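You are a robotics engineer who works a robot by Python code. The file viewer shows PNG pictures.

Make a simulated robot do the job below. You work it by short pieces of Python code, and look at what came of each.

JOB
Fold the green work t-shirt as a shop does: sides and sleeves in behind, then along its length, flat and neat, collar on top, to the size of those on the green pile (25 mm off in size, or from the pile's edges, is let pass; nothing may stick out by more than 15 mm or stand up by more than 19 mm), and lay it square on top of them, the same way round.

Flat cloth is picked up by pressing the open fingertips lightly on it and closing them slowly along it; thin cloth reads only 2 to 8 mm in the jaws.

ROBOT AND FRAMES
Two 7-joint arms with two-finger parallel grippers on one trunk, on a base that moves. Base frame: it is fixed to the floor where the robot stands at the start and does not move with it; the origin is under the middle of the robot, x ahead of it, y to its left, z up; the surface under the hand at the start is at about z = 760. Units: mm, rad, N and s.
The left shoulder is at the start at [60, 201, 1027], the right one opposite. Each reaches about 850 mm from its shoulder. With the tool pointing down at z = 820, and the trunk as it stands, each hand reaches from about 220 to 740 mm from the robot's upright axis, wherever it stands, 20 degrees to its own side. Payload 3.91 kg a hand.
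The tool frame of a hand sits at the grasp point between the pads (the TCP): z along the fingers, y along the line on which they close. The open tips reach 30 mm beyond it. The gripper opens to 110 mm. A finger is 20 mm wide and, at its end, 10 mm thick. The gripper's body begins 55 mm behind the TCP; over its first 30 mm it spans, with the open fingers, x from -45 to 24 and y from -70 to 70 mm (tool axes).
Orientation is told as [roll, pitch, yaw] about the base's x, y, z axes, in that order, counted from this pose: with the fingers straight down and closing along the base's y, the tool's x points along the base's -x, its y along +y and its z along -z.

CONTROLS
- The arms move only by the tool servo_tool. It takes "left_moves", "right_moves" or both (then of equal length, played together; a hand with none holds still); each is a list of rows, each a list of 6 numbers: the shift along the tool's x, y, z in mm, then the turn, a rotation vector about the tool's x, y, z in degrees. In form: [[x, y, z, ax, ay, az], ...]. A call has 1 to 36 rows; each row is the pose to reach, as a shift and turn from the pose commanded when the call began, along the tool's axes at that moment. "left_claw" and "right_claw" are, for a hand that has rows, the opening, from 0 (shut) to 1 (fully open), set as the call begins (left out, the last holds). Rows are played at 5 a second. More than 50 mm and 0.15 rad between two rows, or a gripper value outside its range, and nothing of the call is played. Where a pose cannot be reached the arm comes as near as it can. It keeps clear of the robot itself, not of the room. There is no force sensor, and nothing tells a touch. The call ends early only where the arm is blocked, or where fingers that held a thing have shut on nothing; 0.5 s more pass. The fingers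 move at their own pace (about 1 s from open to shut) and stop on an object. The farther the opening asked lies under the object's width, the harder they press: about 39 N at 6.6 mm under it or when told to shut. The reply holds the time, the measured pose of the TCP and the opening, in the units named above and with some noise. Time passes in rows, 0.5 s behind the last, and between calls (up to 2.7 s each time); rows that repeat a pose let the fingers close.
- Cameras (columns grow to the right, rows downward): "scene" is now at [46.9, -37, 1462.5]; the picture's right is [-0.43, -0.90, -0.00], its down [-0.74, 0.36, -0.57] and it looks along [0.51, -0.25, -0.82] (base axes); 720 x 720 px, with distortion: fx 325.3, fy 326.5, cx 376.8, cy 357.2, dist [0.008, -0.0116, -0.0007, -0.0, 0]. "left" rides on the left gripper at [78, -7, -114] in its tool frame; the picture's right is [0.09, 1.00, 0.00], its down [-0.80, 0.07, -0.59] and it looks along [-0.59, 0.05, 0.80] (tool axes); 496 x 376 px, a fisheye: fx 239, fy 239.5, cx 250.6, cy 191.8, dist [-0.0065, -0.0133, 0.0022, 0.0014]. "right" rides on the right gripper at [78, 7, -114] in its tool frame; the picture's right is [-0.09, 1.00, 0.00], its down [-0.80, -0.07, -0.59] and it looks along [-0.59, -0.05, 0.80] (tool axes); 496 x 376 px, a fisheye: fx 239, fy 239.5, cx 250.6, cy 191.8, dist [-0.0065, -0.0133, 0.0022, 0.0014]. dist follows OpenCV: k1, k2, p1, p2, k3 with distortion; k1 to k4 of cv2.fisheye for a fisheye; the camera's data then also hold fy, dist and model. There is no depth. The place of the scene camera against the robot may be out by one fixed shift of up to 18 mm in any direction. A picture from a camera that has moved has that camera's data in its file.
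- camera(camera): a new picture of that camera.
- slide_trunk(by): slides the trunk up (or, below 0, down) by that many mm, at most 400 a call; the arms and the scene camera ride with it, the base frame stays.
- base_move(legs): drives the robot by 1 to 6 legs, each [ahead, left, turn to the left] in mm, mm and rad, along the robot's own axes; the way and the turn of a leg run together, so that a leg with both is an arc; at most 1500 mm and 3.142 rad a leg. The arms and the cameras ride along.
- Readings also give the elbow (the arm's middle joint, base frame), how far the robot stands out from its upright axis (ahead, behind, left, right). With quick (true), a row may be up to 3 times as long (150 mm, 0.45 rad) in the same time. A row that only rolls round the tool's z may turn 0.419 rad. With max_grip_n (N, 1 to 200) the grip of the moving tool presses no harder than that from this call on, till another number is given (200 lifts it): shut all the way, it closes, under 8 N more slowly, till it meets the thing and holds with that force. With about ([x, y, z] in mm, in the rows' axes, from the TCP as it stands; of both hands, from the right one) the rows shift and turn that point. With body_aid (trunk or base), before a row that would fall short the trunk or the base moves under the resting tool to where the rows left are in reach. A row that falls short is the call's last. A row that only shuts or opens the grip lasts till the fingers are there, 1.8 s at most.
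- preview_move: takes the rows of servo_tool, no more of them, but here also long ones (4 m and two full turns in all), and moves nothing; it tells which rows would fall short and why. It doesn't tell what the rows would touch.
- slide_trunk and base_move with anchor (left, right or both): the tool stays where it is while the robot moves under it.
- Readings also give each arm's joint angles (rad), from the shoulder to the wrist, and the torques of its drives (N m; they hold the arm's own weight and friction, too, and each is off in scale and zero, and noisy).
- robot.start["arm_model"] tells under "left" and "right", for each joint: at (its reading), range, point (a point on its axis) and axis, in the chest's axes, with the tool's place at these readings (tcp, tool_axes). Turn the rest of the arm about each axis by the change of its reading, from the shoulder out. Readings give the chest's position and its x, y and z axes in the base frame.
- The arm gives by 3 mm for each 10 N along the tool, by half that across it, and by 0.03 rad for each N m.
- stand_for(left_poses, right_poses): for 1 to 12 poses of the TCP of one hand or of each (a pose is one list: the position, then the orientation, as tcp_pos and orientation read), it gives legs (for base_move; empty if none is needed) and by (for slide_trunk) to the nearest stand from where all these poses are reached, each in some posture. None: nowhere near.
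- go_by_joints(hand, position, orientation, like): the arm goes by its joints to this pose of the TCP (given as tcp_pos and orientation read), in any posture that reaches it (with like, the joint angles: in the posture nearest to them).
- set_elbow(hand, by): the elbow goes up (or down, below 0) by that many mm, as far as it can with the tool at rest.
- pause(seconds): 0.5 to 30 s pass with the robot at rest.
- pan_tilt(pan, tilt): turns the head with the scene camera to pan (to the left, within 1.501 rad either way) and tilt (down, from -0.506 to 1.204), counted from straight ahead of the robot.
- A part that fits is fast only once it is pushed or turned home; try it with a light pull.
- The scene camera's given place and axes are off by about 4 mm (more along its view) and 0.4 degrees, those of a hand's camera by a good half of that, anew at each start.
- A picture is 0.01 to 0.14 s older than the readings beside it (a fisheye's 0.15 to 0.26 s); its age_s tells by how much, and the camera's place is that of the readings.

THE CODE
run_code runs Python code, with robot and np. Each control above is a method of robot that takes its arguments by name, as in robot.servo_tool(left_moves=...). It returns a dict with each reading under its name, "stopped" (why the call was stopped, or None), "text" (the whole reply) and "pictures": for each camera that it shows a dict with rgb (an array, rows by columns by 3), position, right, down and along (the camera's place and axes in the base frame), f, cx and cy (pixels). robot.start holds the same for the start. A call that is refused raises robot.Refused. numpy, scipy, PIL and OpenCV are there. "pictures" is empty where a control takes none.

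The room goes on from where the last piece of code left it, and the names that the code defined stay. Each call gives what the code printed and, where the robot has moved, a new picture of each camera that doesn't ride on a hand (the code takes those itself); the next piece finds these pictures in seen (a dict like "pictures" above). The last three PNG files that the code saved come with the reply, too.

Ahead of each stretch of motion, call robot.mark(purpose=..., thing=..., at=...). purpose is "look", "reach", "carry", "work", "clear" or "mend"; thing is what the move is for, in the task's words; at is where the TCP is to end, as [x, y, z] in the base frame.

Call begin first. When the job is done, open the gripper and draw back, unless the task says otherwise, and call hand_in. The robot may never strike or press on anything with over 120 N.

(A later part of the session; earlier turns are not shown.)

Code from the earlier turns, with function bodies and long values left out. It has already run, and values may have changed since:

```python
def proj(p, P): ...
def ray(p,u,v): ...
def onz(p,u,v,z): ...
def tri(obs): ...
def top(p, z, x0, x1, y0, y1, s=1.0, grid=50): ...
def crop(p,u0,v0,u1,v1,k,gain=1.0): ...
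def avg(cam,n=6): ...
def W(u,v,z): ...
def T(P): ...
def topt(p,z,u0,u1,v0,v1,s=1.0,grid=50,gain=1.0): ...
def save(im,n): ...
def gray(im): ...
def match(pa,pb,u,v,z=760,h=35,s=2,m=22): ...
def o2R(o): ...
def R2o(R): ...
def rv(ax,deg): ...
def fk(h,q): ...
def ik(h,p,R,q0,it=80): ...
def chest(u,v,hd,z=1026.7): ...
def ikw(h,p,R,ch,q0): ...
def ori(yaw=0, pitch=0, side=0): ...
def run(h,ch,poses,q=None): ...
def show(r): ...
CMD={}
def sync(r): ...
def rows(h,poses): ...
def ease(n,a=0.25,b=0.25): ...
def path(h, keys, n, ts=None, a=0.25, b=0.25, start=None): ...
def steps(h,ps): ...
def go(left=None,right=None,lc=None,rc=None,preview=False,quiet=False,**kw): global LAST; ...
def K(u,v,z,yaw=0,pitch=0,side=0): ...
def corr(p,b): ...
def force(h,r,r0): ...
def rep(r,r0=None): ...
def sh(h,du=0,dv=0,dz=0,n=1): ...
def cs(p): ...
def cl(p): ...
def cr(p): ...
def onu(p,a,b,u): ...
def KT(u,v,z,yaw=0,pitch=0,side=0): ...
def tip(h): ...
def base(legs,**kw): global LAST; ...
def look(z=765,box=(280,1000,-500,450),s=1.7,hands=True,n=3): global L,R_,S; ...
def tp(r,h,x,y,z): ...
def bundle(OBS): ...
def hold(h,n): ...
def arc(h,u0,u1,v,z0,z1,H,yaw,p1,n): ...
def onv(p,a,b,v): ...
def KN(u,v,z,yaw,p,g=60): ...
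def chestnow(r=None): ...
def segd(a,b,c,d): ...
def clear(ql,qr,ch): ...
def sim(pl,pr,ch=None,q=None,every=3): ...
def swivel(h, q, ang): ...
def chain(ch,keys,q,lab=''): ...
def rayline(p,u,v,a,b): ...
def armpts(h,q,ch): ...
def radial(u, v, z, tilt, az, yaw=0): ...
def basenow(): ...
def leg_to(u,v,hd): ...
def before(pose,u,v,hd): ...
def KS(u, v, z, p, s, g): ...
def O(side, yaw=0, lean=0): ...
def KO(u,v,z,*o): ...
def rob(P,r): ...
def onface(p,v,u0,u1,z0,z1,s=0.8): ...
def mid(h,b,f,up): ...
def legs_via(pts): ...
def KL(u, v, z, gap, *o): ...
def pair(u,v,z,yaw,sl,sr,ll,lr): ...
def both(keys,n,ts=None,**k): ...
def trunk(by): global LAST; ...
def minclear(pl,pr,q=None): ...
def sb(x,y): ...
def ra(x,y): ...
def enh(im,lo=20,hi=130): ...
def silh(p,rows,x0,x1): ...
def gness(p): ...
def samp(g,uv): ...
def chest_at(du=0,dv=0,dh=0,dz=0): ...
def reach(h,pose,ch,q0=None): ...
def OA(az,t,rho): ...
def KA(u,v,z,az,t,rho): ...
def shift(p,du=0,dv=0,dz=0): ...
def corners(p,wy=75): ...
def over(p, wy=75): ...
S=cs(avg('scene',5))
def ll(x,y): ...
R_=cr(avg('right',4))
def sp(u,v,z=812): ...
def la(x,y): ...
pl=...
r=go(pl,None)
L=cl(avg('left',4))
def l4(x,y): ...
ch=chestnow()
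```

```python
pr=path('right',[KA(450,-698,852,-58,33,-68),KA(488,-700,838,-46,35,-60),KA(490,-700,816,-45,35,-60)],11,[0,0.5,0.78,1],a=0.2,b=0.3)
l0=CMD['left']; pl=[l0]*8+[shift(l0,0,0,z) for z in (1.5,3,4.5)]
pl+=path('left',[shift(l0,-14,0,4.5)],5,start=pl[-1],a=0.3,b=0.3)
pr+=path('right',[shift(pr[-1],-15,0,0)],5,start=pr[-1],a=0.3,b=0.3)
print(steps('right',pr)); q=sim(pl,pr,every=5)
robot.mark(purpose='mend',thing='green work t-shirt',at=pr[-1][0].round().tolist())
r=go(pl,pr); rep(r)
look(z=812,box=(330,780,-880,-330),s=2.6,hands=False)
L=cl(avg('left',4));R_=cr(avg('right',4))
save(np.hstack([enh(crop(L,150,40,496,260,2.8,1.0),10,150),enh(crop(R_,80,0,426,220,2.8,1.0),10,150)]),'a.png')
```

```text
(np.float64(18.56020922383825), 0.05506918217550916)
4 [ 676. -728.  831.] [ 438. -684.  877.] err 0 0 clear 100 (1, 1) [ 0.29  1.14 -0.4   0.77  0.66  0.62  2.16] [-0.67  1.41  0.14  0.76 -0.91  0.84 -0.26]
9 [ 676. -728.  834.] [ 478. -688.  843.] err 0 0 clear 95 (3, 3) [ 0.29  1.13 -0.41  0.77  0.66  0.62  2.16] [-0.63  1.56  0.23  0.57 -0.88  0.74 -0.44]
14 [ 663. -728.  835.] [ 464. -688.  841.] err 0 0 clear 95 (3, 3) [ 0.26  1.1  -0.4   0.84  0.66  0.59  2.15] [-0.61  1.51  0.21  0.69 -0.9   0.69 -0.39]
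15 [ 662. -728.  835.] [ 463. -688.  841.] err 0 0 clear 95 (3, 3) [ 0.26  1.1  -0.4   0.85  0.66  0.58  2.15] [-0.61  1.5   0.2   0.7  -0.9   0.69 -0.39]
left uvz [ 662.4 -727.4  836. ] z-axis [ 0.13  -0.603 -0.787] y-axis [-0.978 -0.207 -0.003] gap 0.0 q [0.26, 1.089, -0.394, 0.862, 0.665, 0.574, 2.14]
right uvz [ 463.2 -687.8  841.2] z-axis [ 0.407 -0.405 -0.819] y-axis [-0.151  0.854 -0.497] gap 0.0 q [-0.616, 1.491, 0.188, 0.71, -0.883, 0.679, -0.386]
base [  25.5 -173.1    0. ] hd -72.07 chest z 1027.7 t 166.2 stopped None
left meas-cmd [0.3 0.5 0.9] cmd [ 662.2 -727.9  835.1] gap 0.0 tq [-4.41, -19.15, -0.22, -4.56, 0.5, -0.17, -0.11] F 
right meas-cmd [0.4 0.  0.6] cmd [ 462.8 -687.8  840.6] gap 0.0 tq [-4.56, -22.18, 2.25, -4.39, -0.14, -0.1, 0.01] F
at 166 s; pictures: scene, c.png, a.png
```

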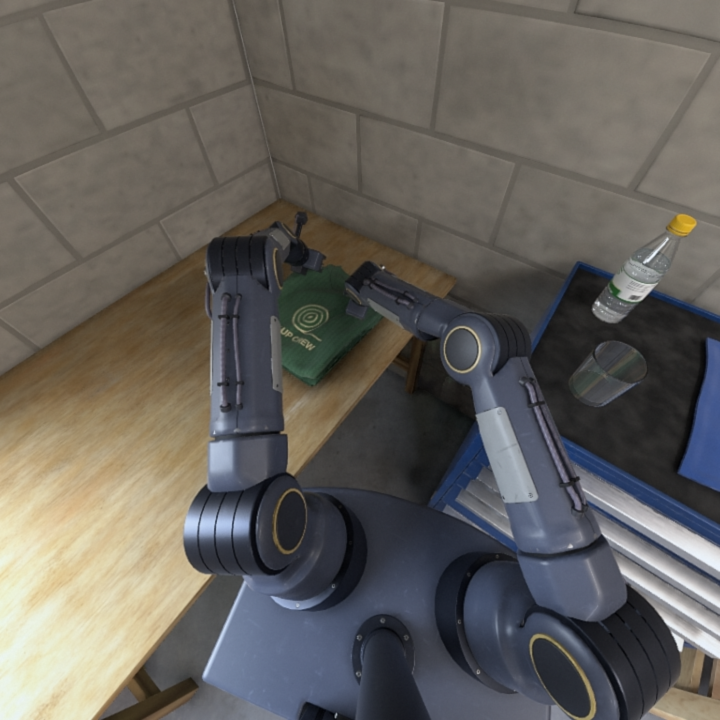

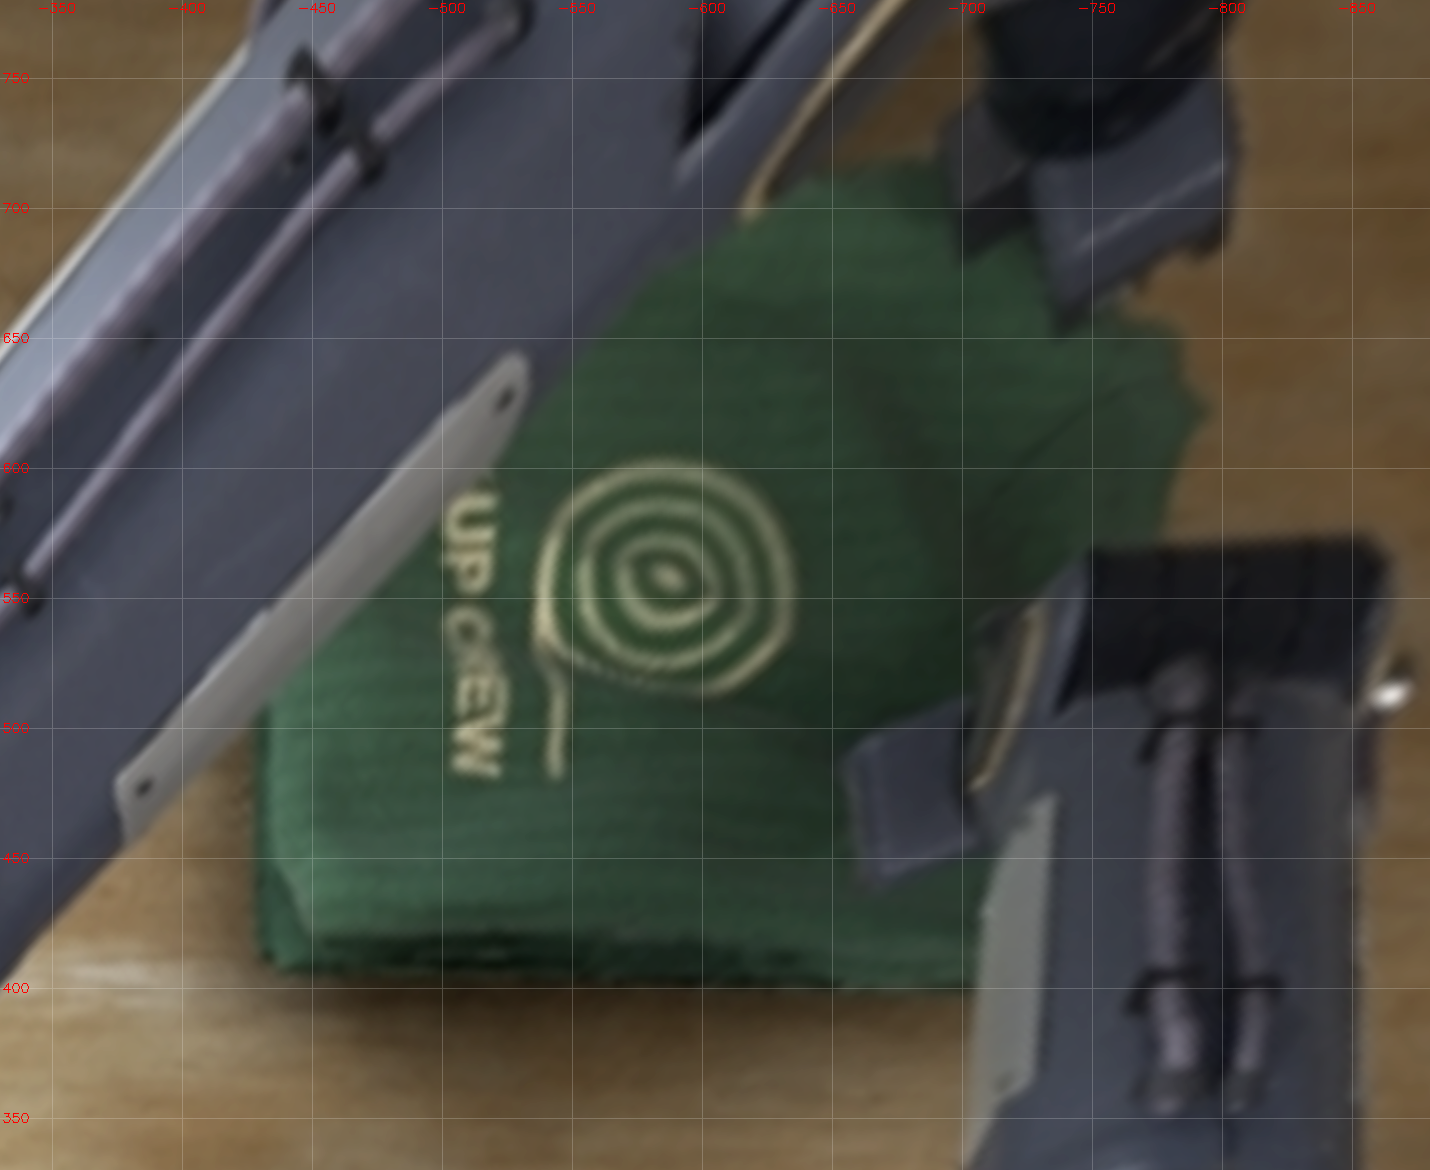

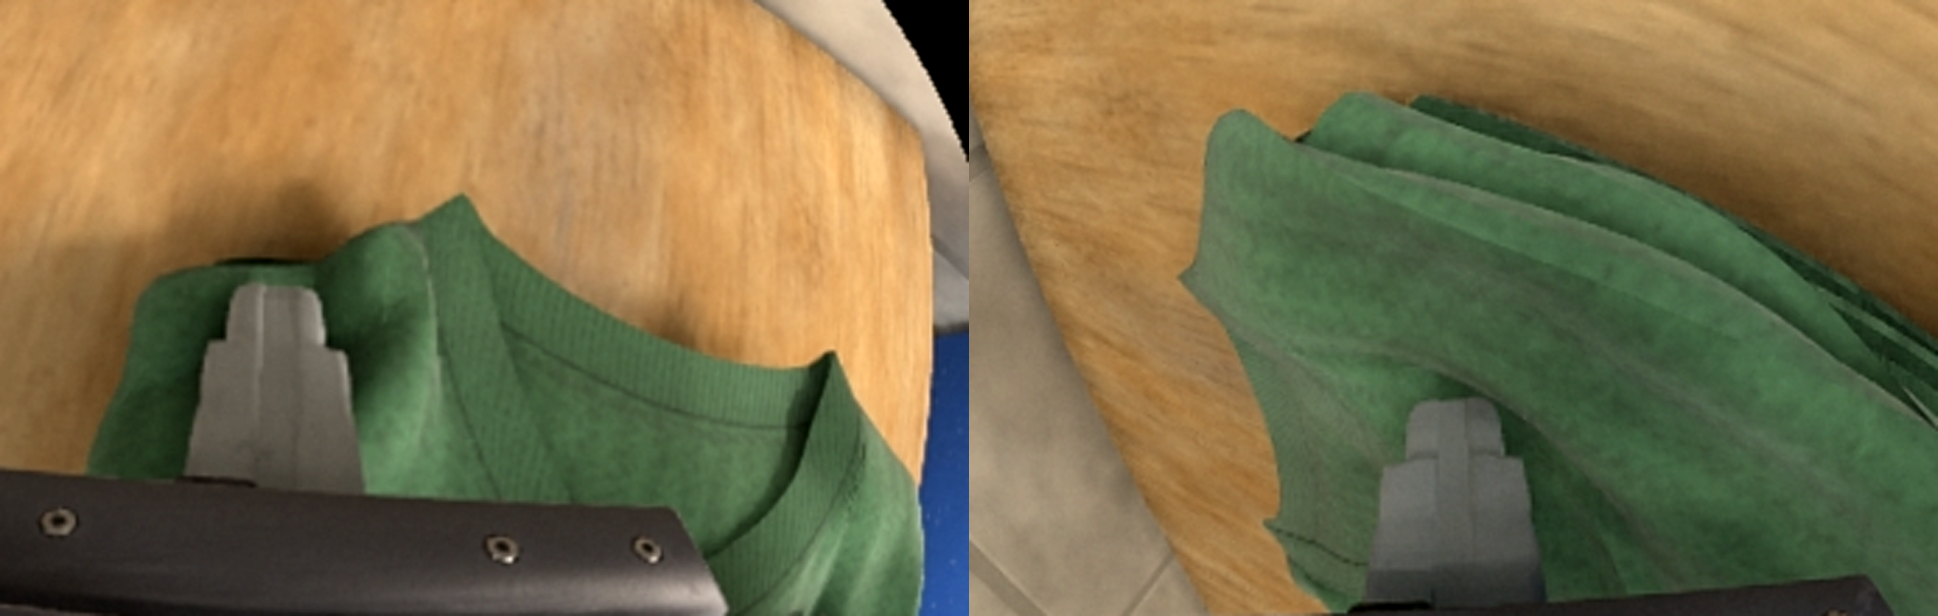

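```python
print(T(L['position']),T(R_['position']))
save(np.hstack([topt(L,812,560,760,-830,-620,4,gain=1.5),topt(R_,808,360,560,-830,-560,4,gain=1.5)]),'b.png')
```

```text
[ 663.09033575 -713.9875911   974.73187902] [ 346.49124996 -662.64778473  910.71235257]
at 166 s; pictures: b.png
```

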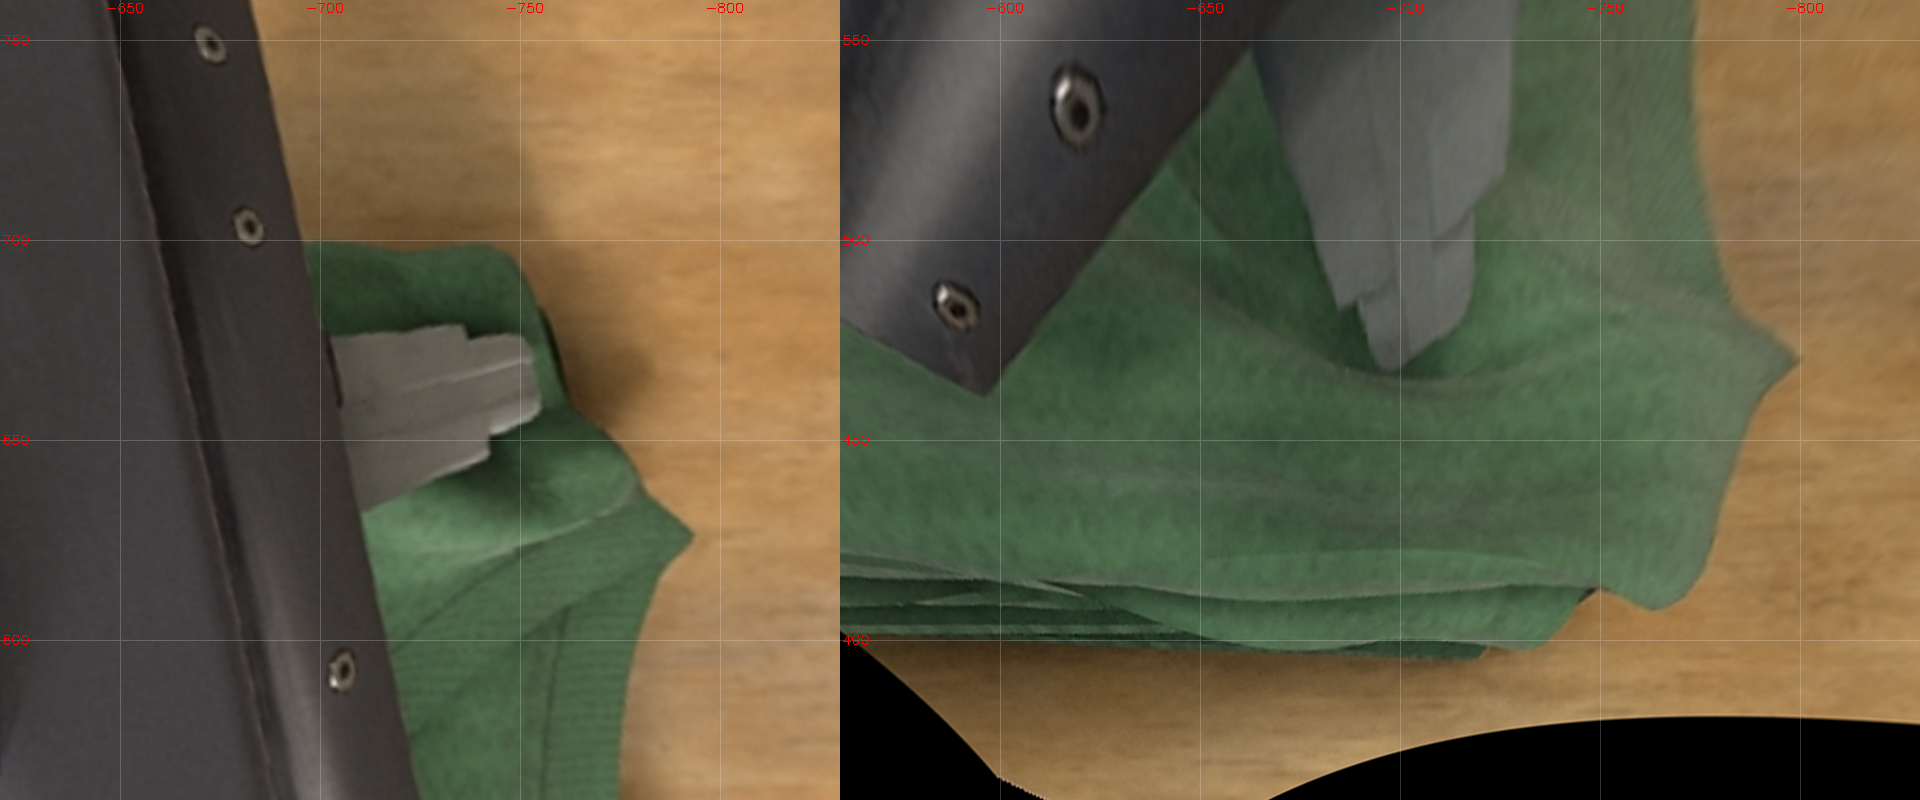

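```python
l0,r0=CMD['left'],CMD['right']
pl=[l0]*2+path('left',[KA(667,-742,838,-78,38,-180),KA(690,-675,850,-80,38,-180)],8,[0,0.35,1],a=0.3,b=0.3)
pr=[shift(r0,-2.5),shift(r0,-5)]+[shift(r0,-5)]*8
robot.mark(purpose='mend',thing='green work t-shirt',at=pl[-1][0].round().tolist())
r=go(pl,pr); rep(r)
look(z=812,box=(330,780,-880,-330),s=2.6,hands=False)
L=cl(avg('left',4));R_=cr(avg('right',4))
save(np.hstack([enh(crop(L,150,40,496,260,2.8,1.0),10,150),enh(crop(R_,80,0,426,220,2.8,1.0),10,150)]),'a.png')
save(np.hstack([topt(L,812,560,760,-830,-620,4,gain=1.5),topt(R_,808,360,560,-830,-560,4,gain=1.5)]),'b.png')
print(T(L['position']),T(R_['position']))
```

```text
left uvz [ 686.7 -656.1  873. ] z-axis [ 0.105 -0.608 -0.787] y-axis [-0.985 -0.171  0.   ] gap 0.0 q [0.356, 0.89, -0.332, 1.061, 0.682, 0.611, 1.948]
right uvz [ 458.4 -687.9  840.9] z-axis [ 0.407 -0.404 -0.819] y-axis [-0.151  0.855 -0.497] gap 0.0 q [-0.613, 1.473, 0.18, 0.745, -0.887, 0.663, -0.374]
base [  25.5 -173.1    0. ] hd -72.07 chest z 1027.7 t 168.9 stopped None
left meas-cmd [-0.1  0.7 -0.6] cmd [ 686.8 -656.8  873.6] gap 0.0 tq [-3.2, -19.07, 0.09, -5.4, 0.67, -0.32, -0.08] F 
right meas-cmd [ 0.6 -0.1  0.3] cmd [ 457.8 -687.8  840.6] gap 0.0 tq [-4.88, -22.15, 2.28, -4.65, -0.18, -0.16, -0.02] F 
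[ 688.18732265 -642.75996695 1012.53868057] [ 342.01366828 -662.6010908   910.61175007]
at 170 s; pictures: scene, c.png, a.png, b.png
```

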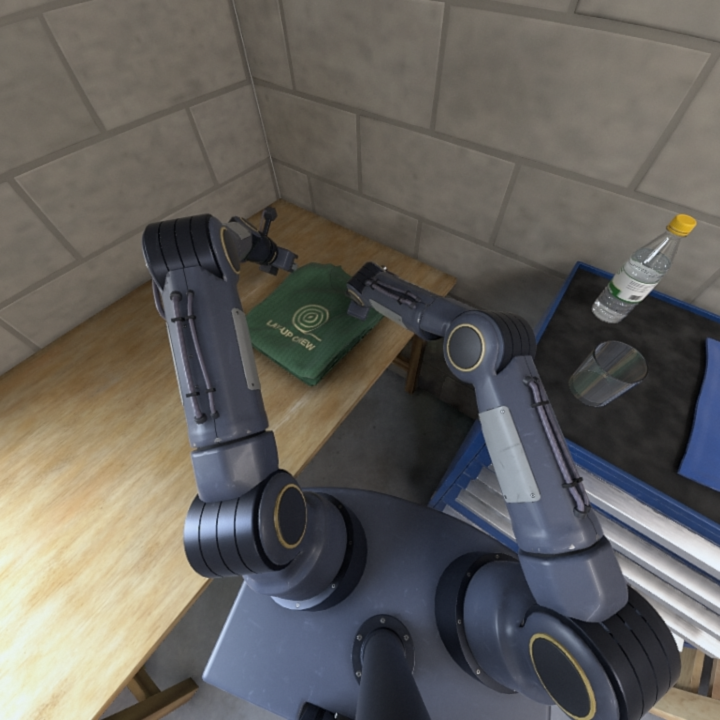

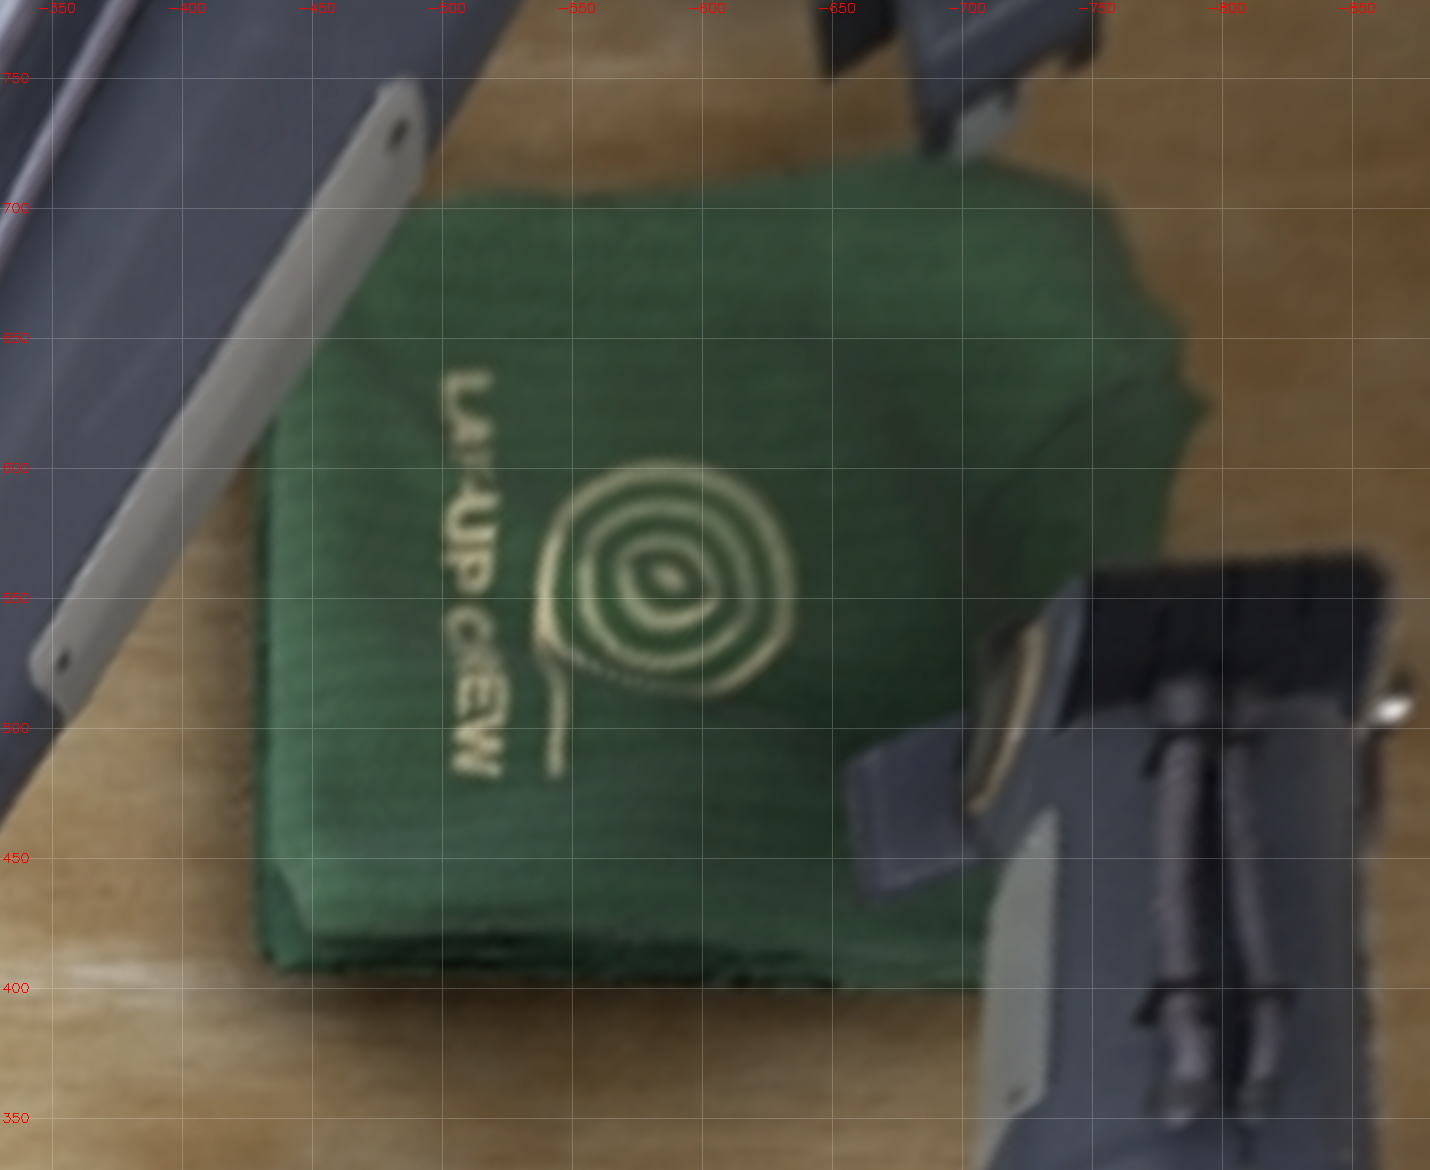

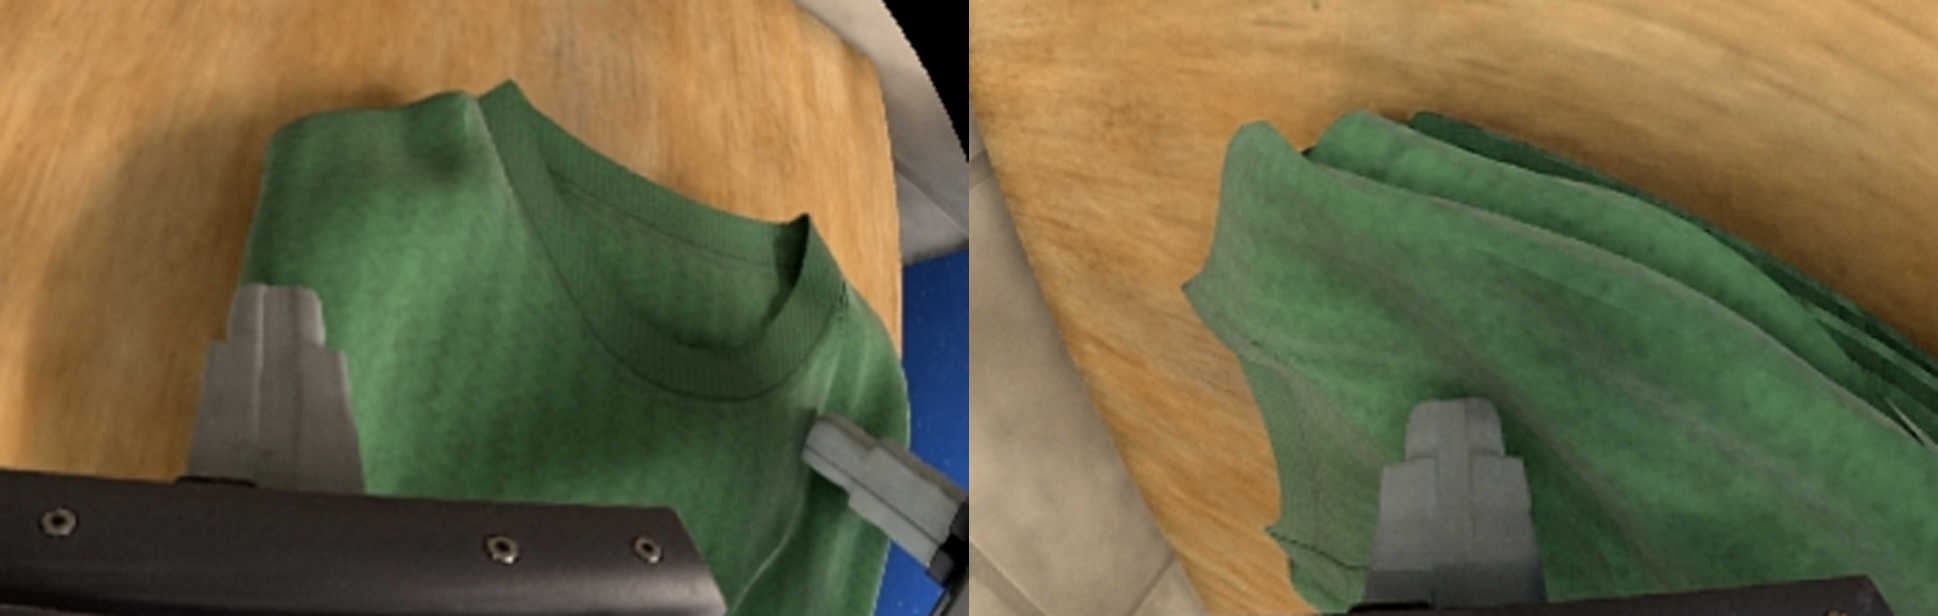

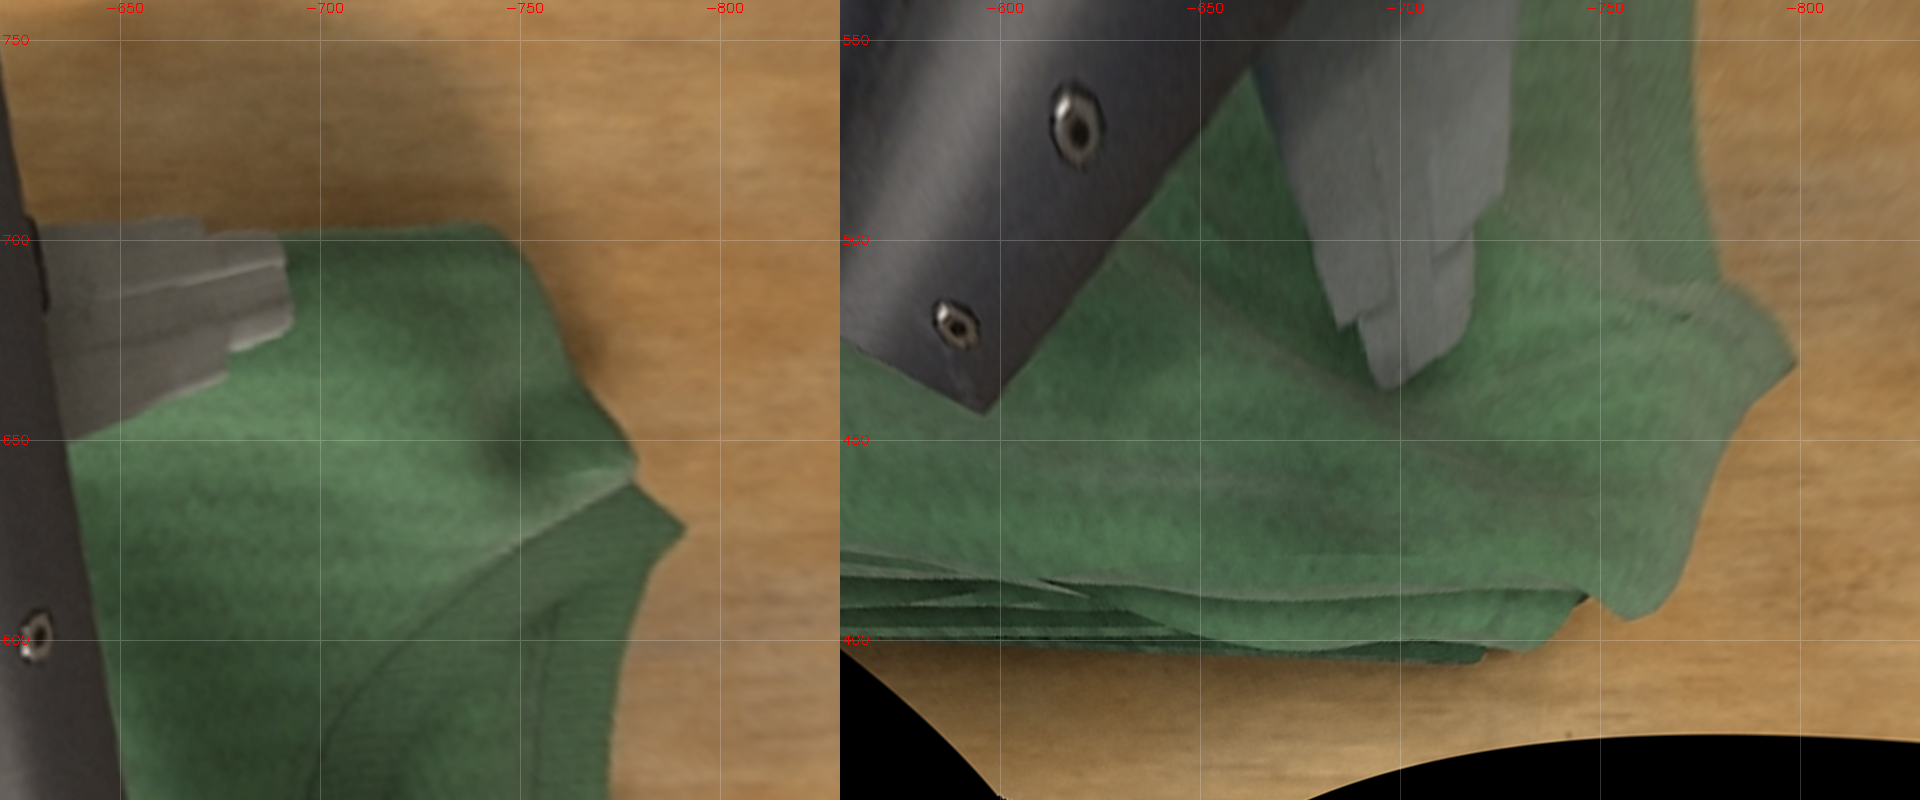

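```python
r0=CMD['right']
pr=path('right',[shift(r0,-8,0,30),KO(405,-702,850,-28,0,14),KO(376,-705,822,-29,0,11),KO(386,-705,806.5,-30,0,11),KO(436,-705,806.5,-30,0,11)],20,[0,0.14,0.36,0.52,0.64,1],a=0.15,b=0.2)
pl=path('left',[KA(692,-694,842,-80,38,-180),KA(689,-700,810,-80,38,-180)],9,[0,0.35,1],a=0.25,b=0.35); pl+=[pl[-1]]*11
print(steps('right',pr),over(pr[-1])); q=sim(pl,pr,every=5)
robot.mark(purpose='mend',thing='green work t-shirt',at=pr[-1][0].round().tolist())
r=go(pl,pr); rep(r)
look(z=812,box=(330,780,-880,-330),s=2.6,hands=False)
L=cl(avg('left',4));R_=cr(avg('right',4))
save(np.hstack([enh(crop(L,150,40,496,260,2.8,1.0),10,150),enh(crop(R_,120,40,466,260,2.8,1.0),10,150)]),'a.png')
```

```text
(np.float64(17.85591436552532), 0.0641340774596381) (840, 837)
4 [ 687. -679.  855.] [ 437. -688.  873.] err 0 0 clear 148 (3, 3) [ 0.34  0.98 -0.35  0.95  0.68  0.62  2.  ] [-0.63  1.37  0.15  0.83 -0.88  0.73 -0.3 ]
9 [ 686. -682.  834.] [ 370. -691.  849.] err 0 0 clear 185 (1, 1) [ 0.36  1.02 -0.33  0.95  0.69  0.59  1.98] [-0.65  1.29  0.02  1.05 -0.92  0.73 -0.06]
14 [ 686. -682.  834.] [ 401. -690.  832.] err 0 0 clear 164 (1, 1) [ 0.36  1.02 -0.33  0.95  0.69  0.59  1.98] [-0.67  1.41  0.03  0.89 -0.91  0.78 -0.08]
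19 [ 686. -682.  834.] [ 430. -690.  832.] err 0 0 clear 136 (3, 3) [ 0.36  1.02 -0.33  0.95  0.69  0.59  1.98] [-0.69  1.51  0.06  0.68 -0.88  0.87 -0.16]
left uvz [ 686.3 -681.5  836.9] z-axis [ 0.108 -0.61  -0.785] y-axis [-0.985 -0.171 -0.003] gap 0.0 q [0.365, 1.012, -0.319, 0.951, 0.693, 0.588, 1.965]
right uvz [ 429.8 -689.8  832. ] z-axis [ 0.19  -0.491 -0.85 ] y-axis [ 0.001  0.866 -0.5  ] gap 0.0 q [-0.686, 1.51, 0.077, 0.688, -0.899, 0.874, -0.145]
base [  25.5 -173.1    0. ] hd -72.07 chest z 1027.7 t 174.3 stopped None
left meas-cmd [0.5 0.3 3.3] cmd [ 685.8 -681.8  833.6] gap 0.0 tq [-3.8, -16.59, 0.39, -3.69, 0.34, 0.0, 0.01] F 
right meas-cmd [-0.5  0.5 -0. ] cmd [ 430.3 -690.3  832. ] gap 0.0 tq [-5.6, -22.34, 1.99, -4.95, -0.23, -0.31, 0.01] F
at 175 s; pictures: scene, c.png, a.png
```

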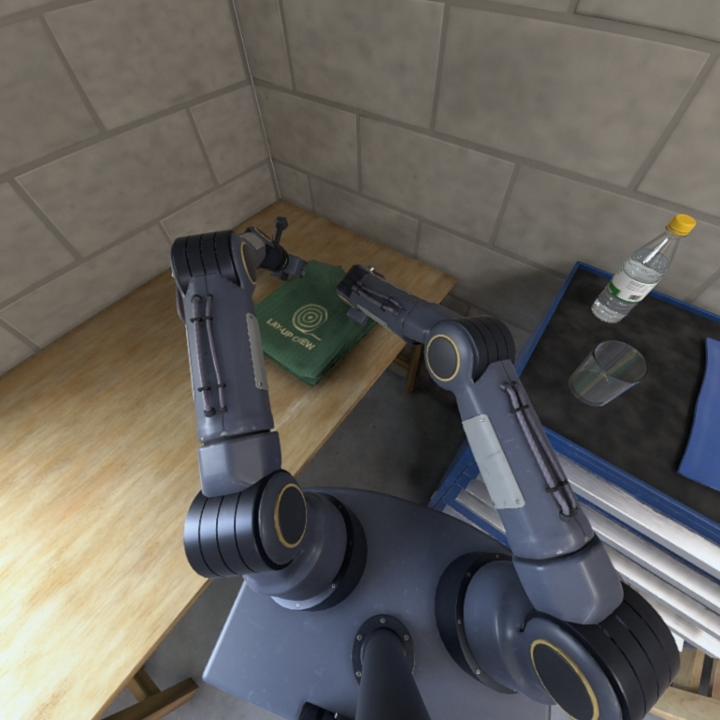

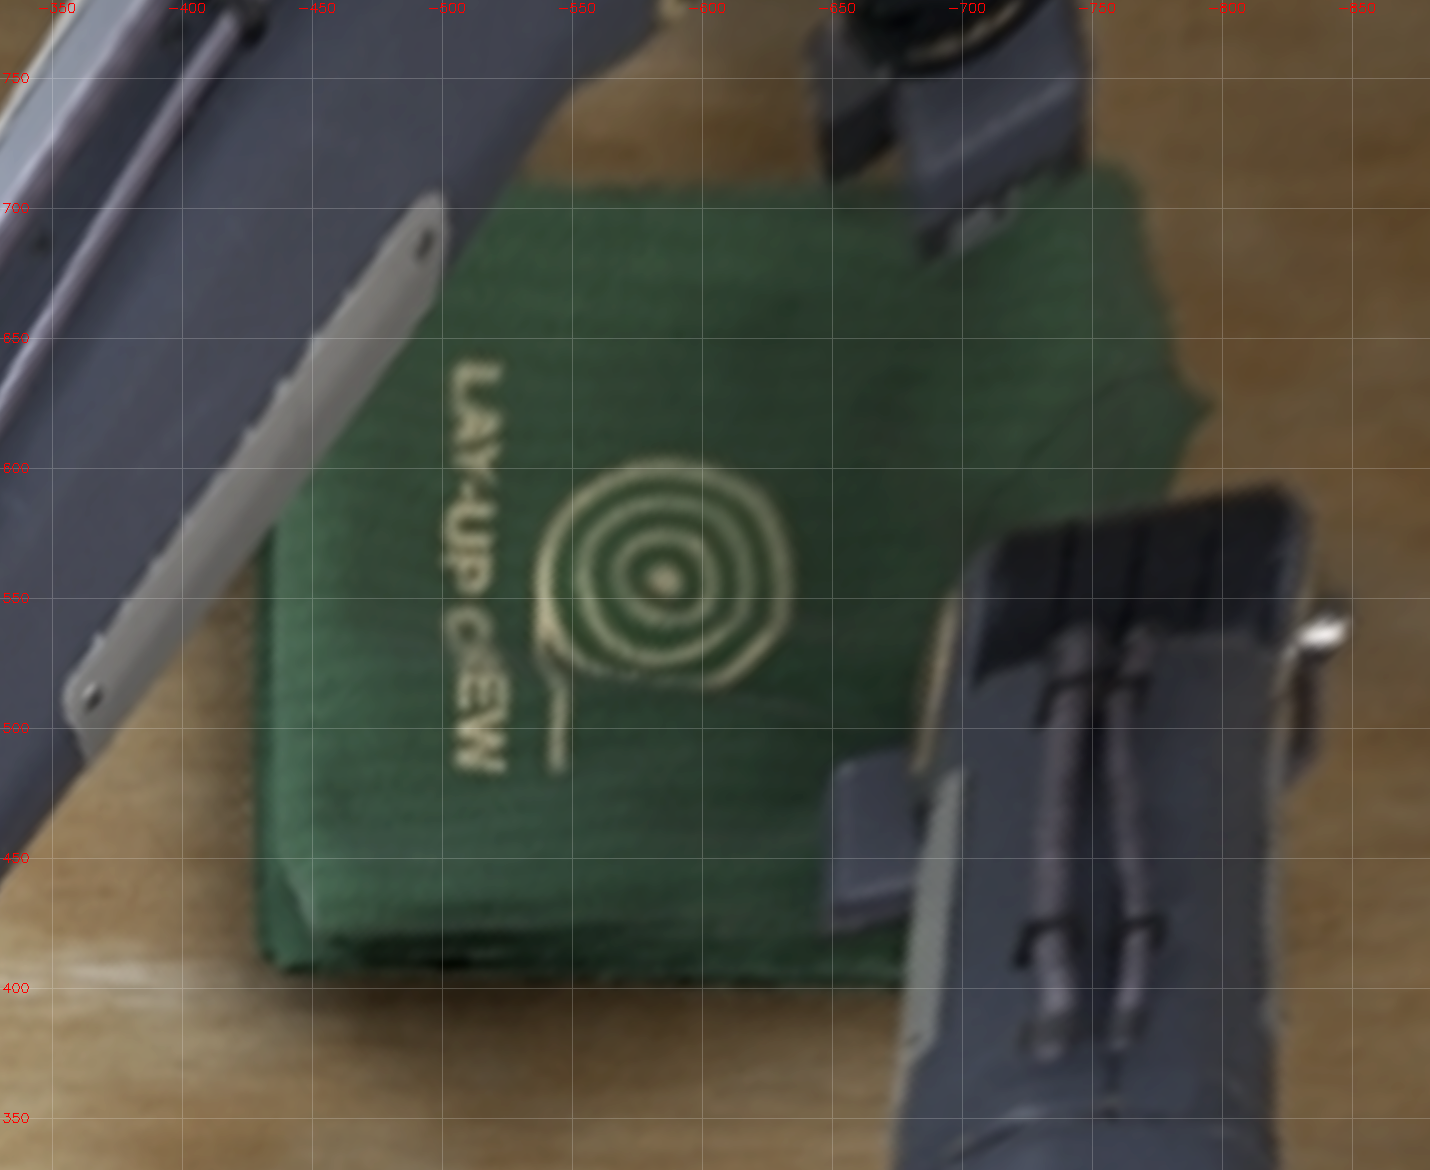

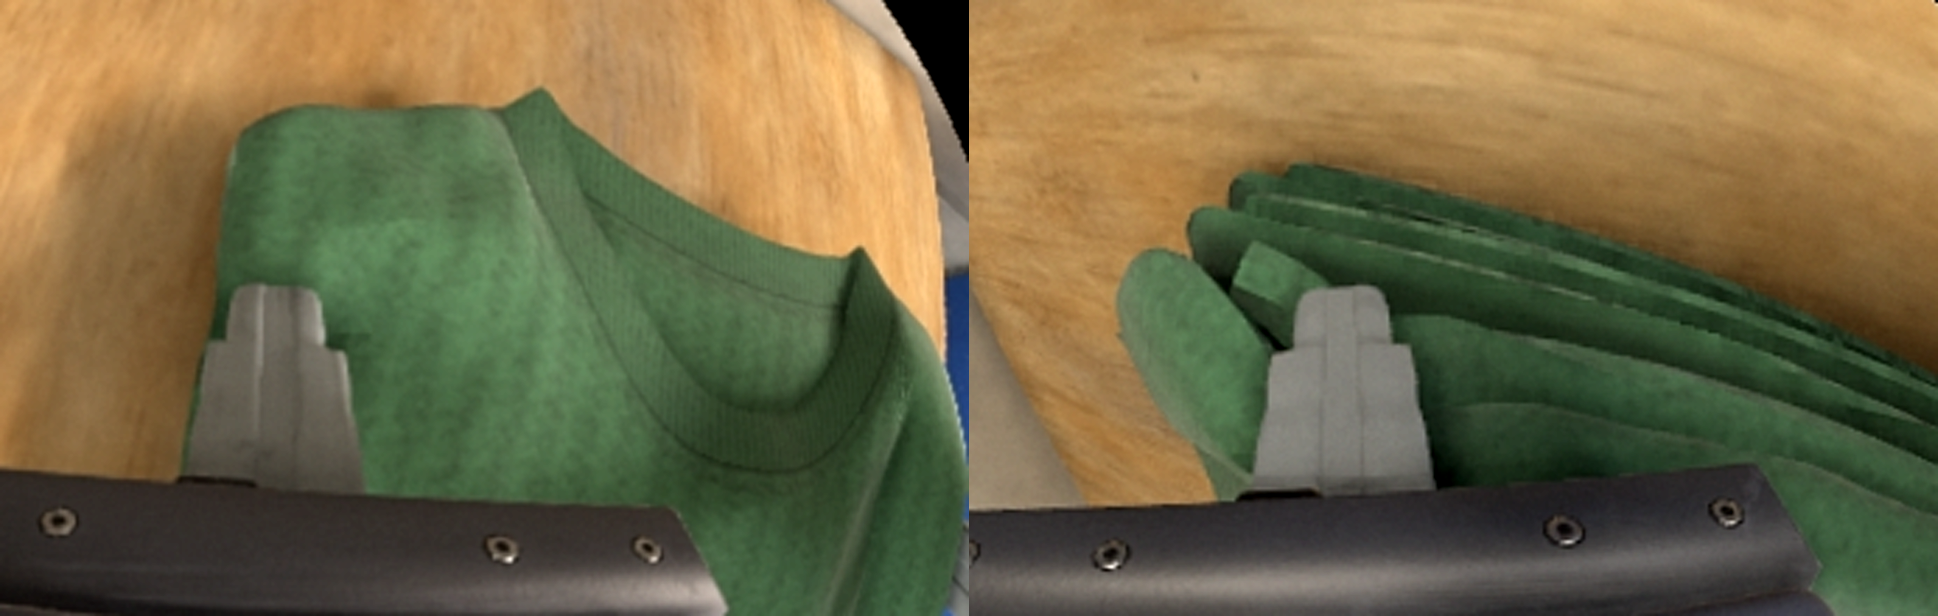

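```python
pr=path('right',[KO(398,-704,809,-30,0,11),KO(388,-700,835,-30,0,11),KO(400,-700,862,-28,0,12)],10,[0,0.5,0.77,1],a=0.25,b=0.3)
robot.mark(purpose='mend',thing='green work t-shirt',at=pr[-1][0].round().tolist())
r=go(None,pr); rep(r)
look(z=812,box=(330,780,-880,-330),s=2.6,hands=False)
L=cl(avg('left',4));R_=cr(avg('right',4))
save(np.hstack([enh(crop(L,150,40,496,260,2.8,1.0),10,150),enh(crop(R_,120,40,466,260,2.8,1.0),10,150)]),'a.png')
save(np.hstack([topt(L,812,560,760,-830,-620,4,gain=1.5),topt(R_,808,360,560,-830,-560,4,gain=1.5)]),'b.png')
print(T(L['position']),T(R_['position']))
```

```text
left uvz [ 686.3 -681.6  836.9] z-axis [ 0.108 -0.61  -0.785] y-axis [-0.985 -0.171 -0.003] gap 0.0 q [0.365, 1.012, -0.319, 0.951, 0.693, 0.588, 1.965]
right uvz [ 394.  -685.8  888.4] z-axis [ 0.206 -0.459 -0.864] y-axis [-0.001  0.883 -0.469] gap 0.0 q [-0.665, 1.286, 0.087, 0.934, -0.874, 0.853, -0.147]
base [  25.5 -173.1    0. ] hd -72.07 chest z 1027.7 t 177.0 stopped None
left meas-cmd [0.5 0.2 3.3] cmd [ 685.8 -681.8  833.6] gap 0.0 tq [-3.69, -16.62, 0.15, -3.18, 0.28, -0.08, -0.03] F 
right meas-cmd [0.2 0.4 0.5] cmd [ 393.8 -686.2  887.9] gap 0.0 tq [-5.34, -21.75, 2.37, -5.24, -0.28, -0.16, 0.0] F 
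[ 687.7197002  -667.41461018  975.62139702] [ 295.14124664 -636.59854478  971.55918381]
at 177 s; pictures: scene, c.png, a.png, b.png
```

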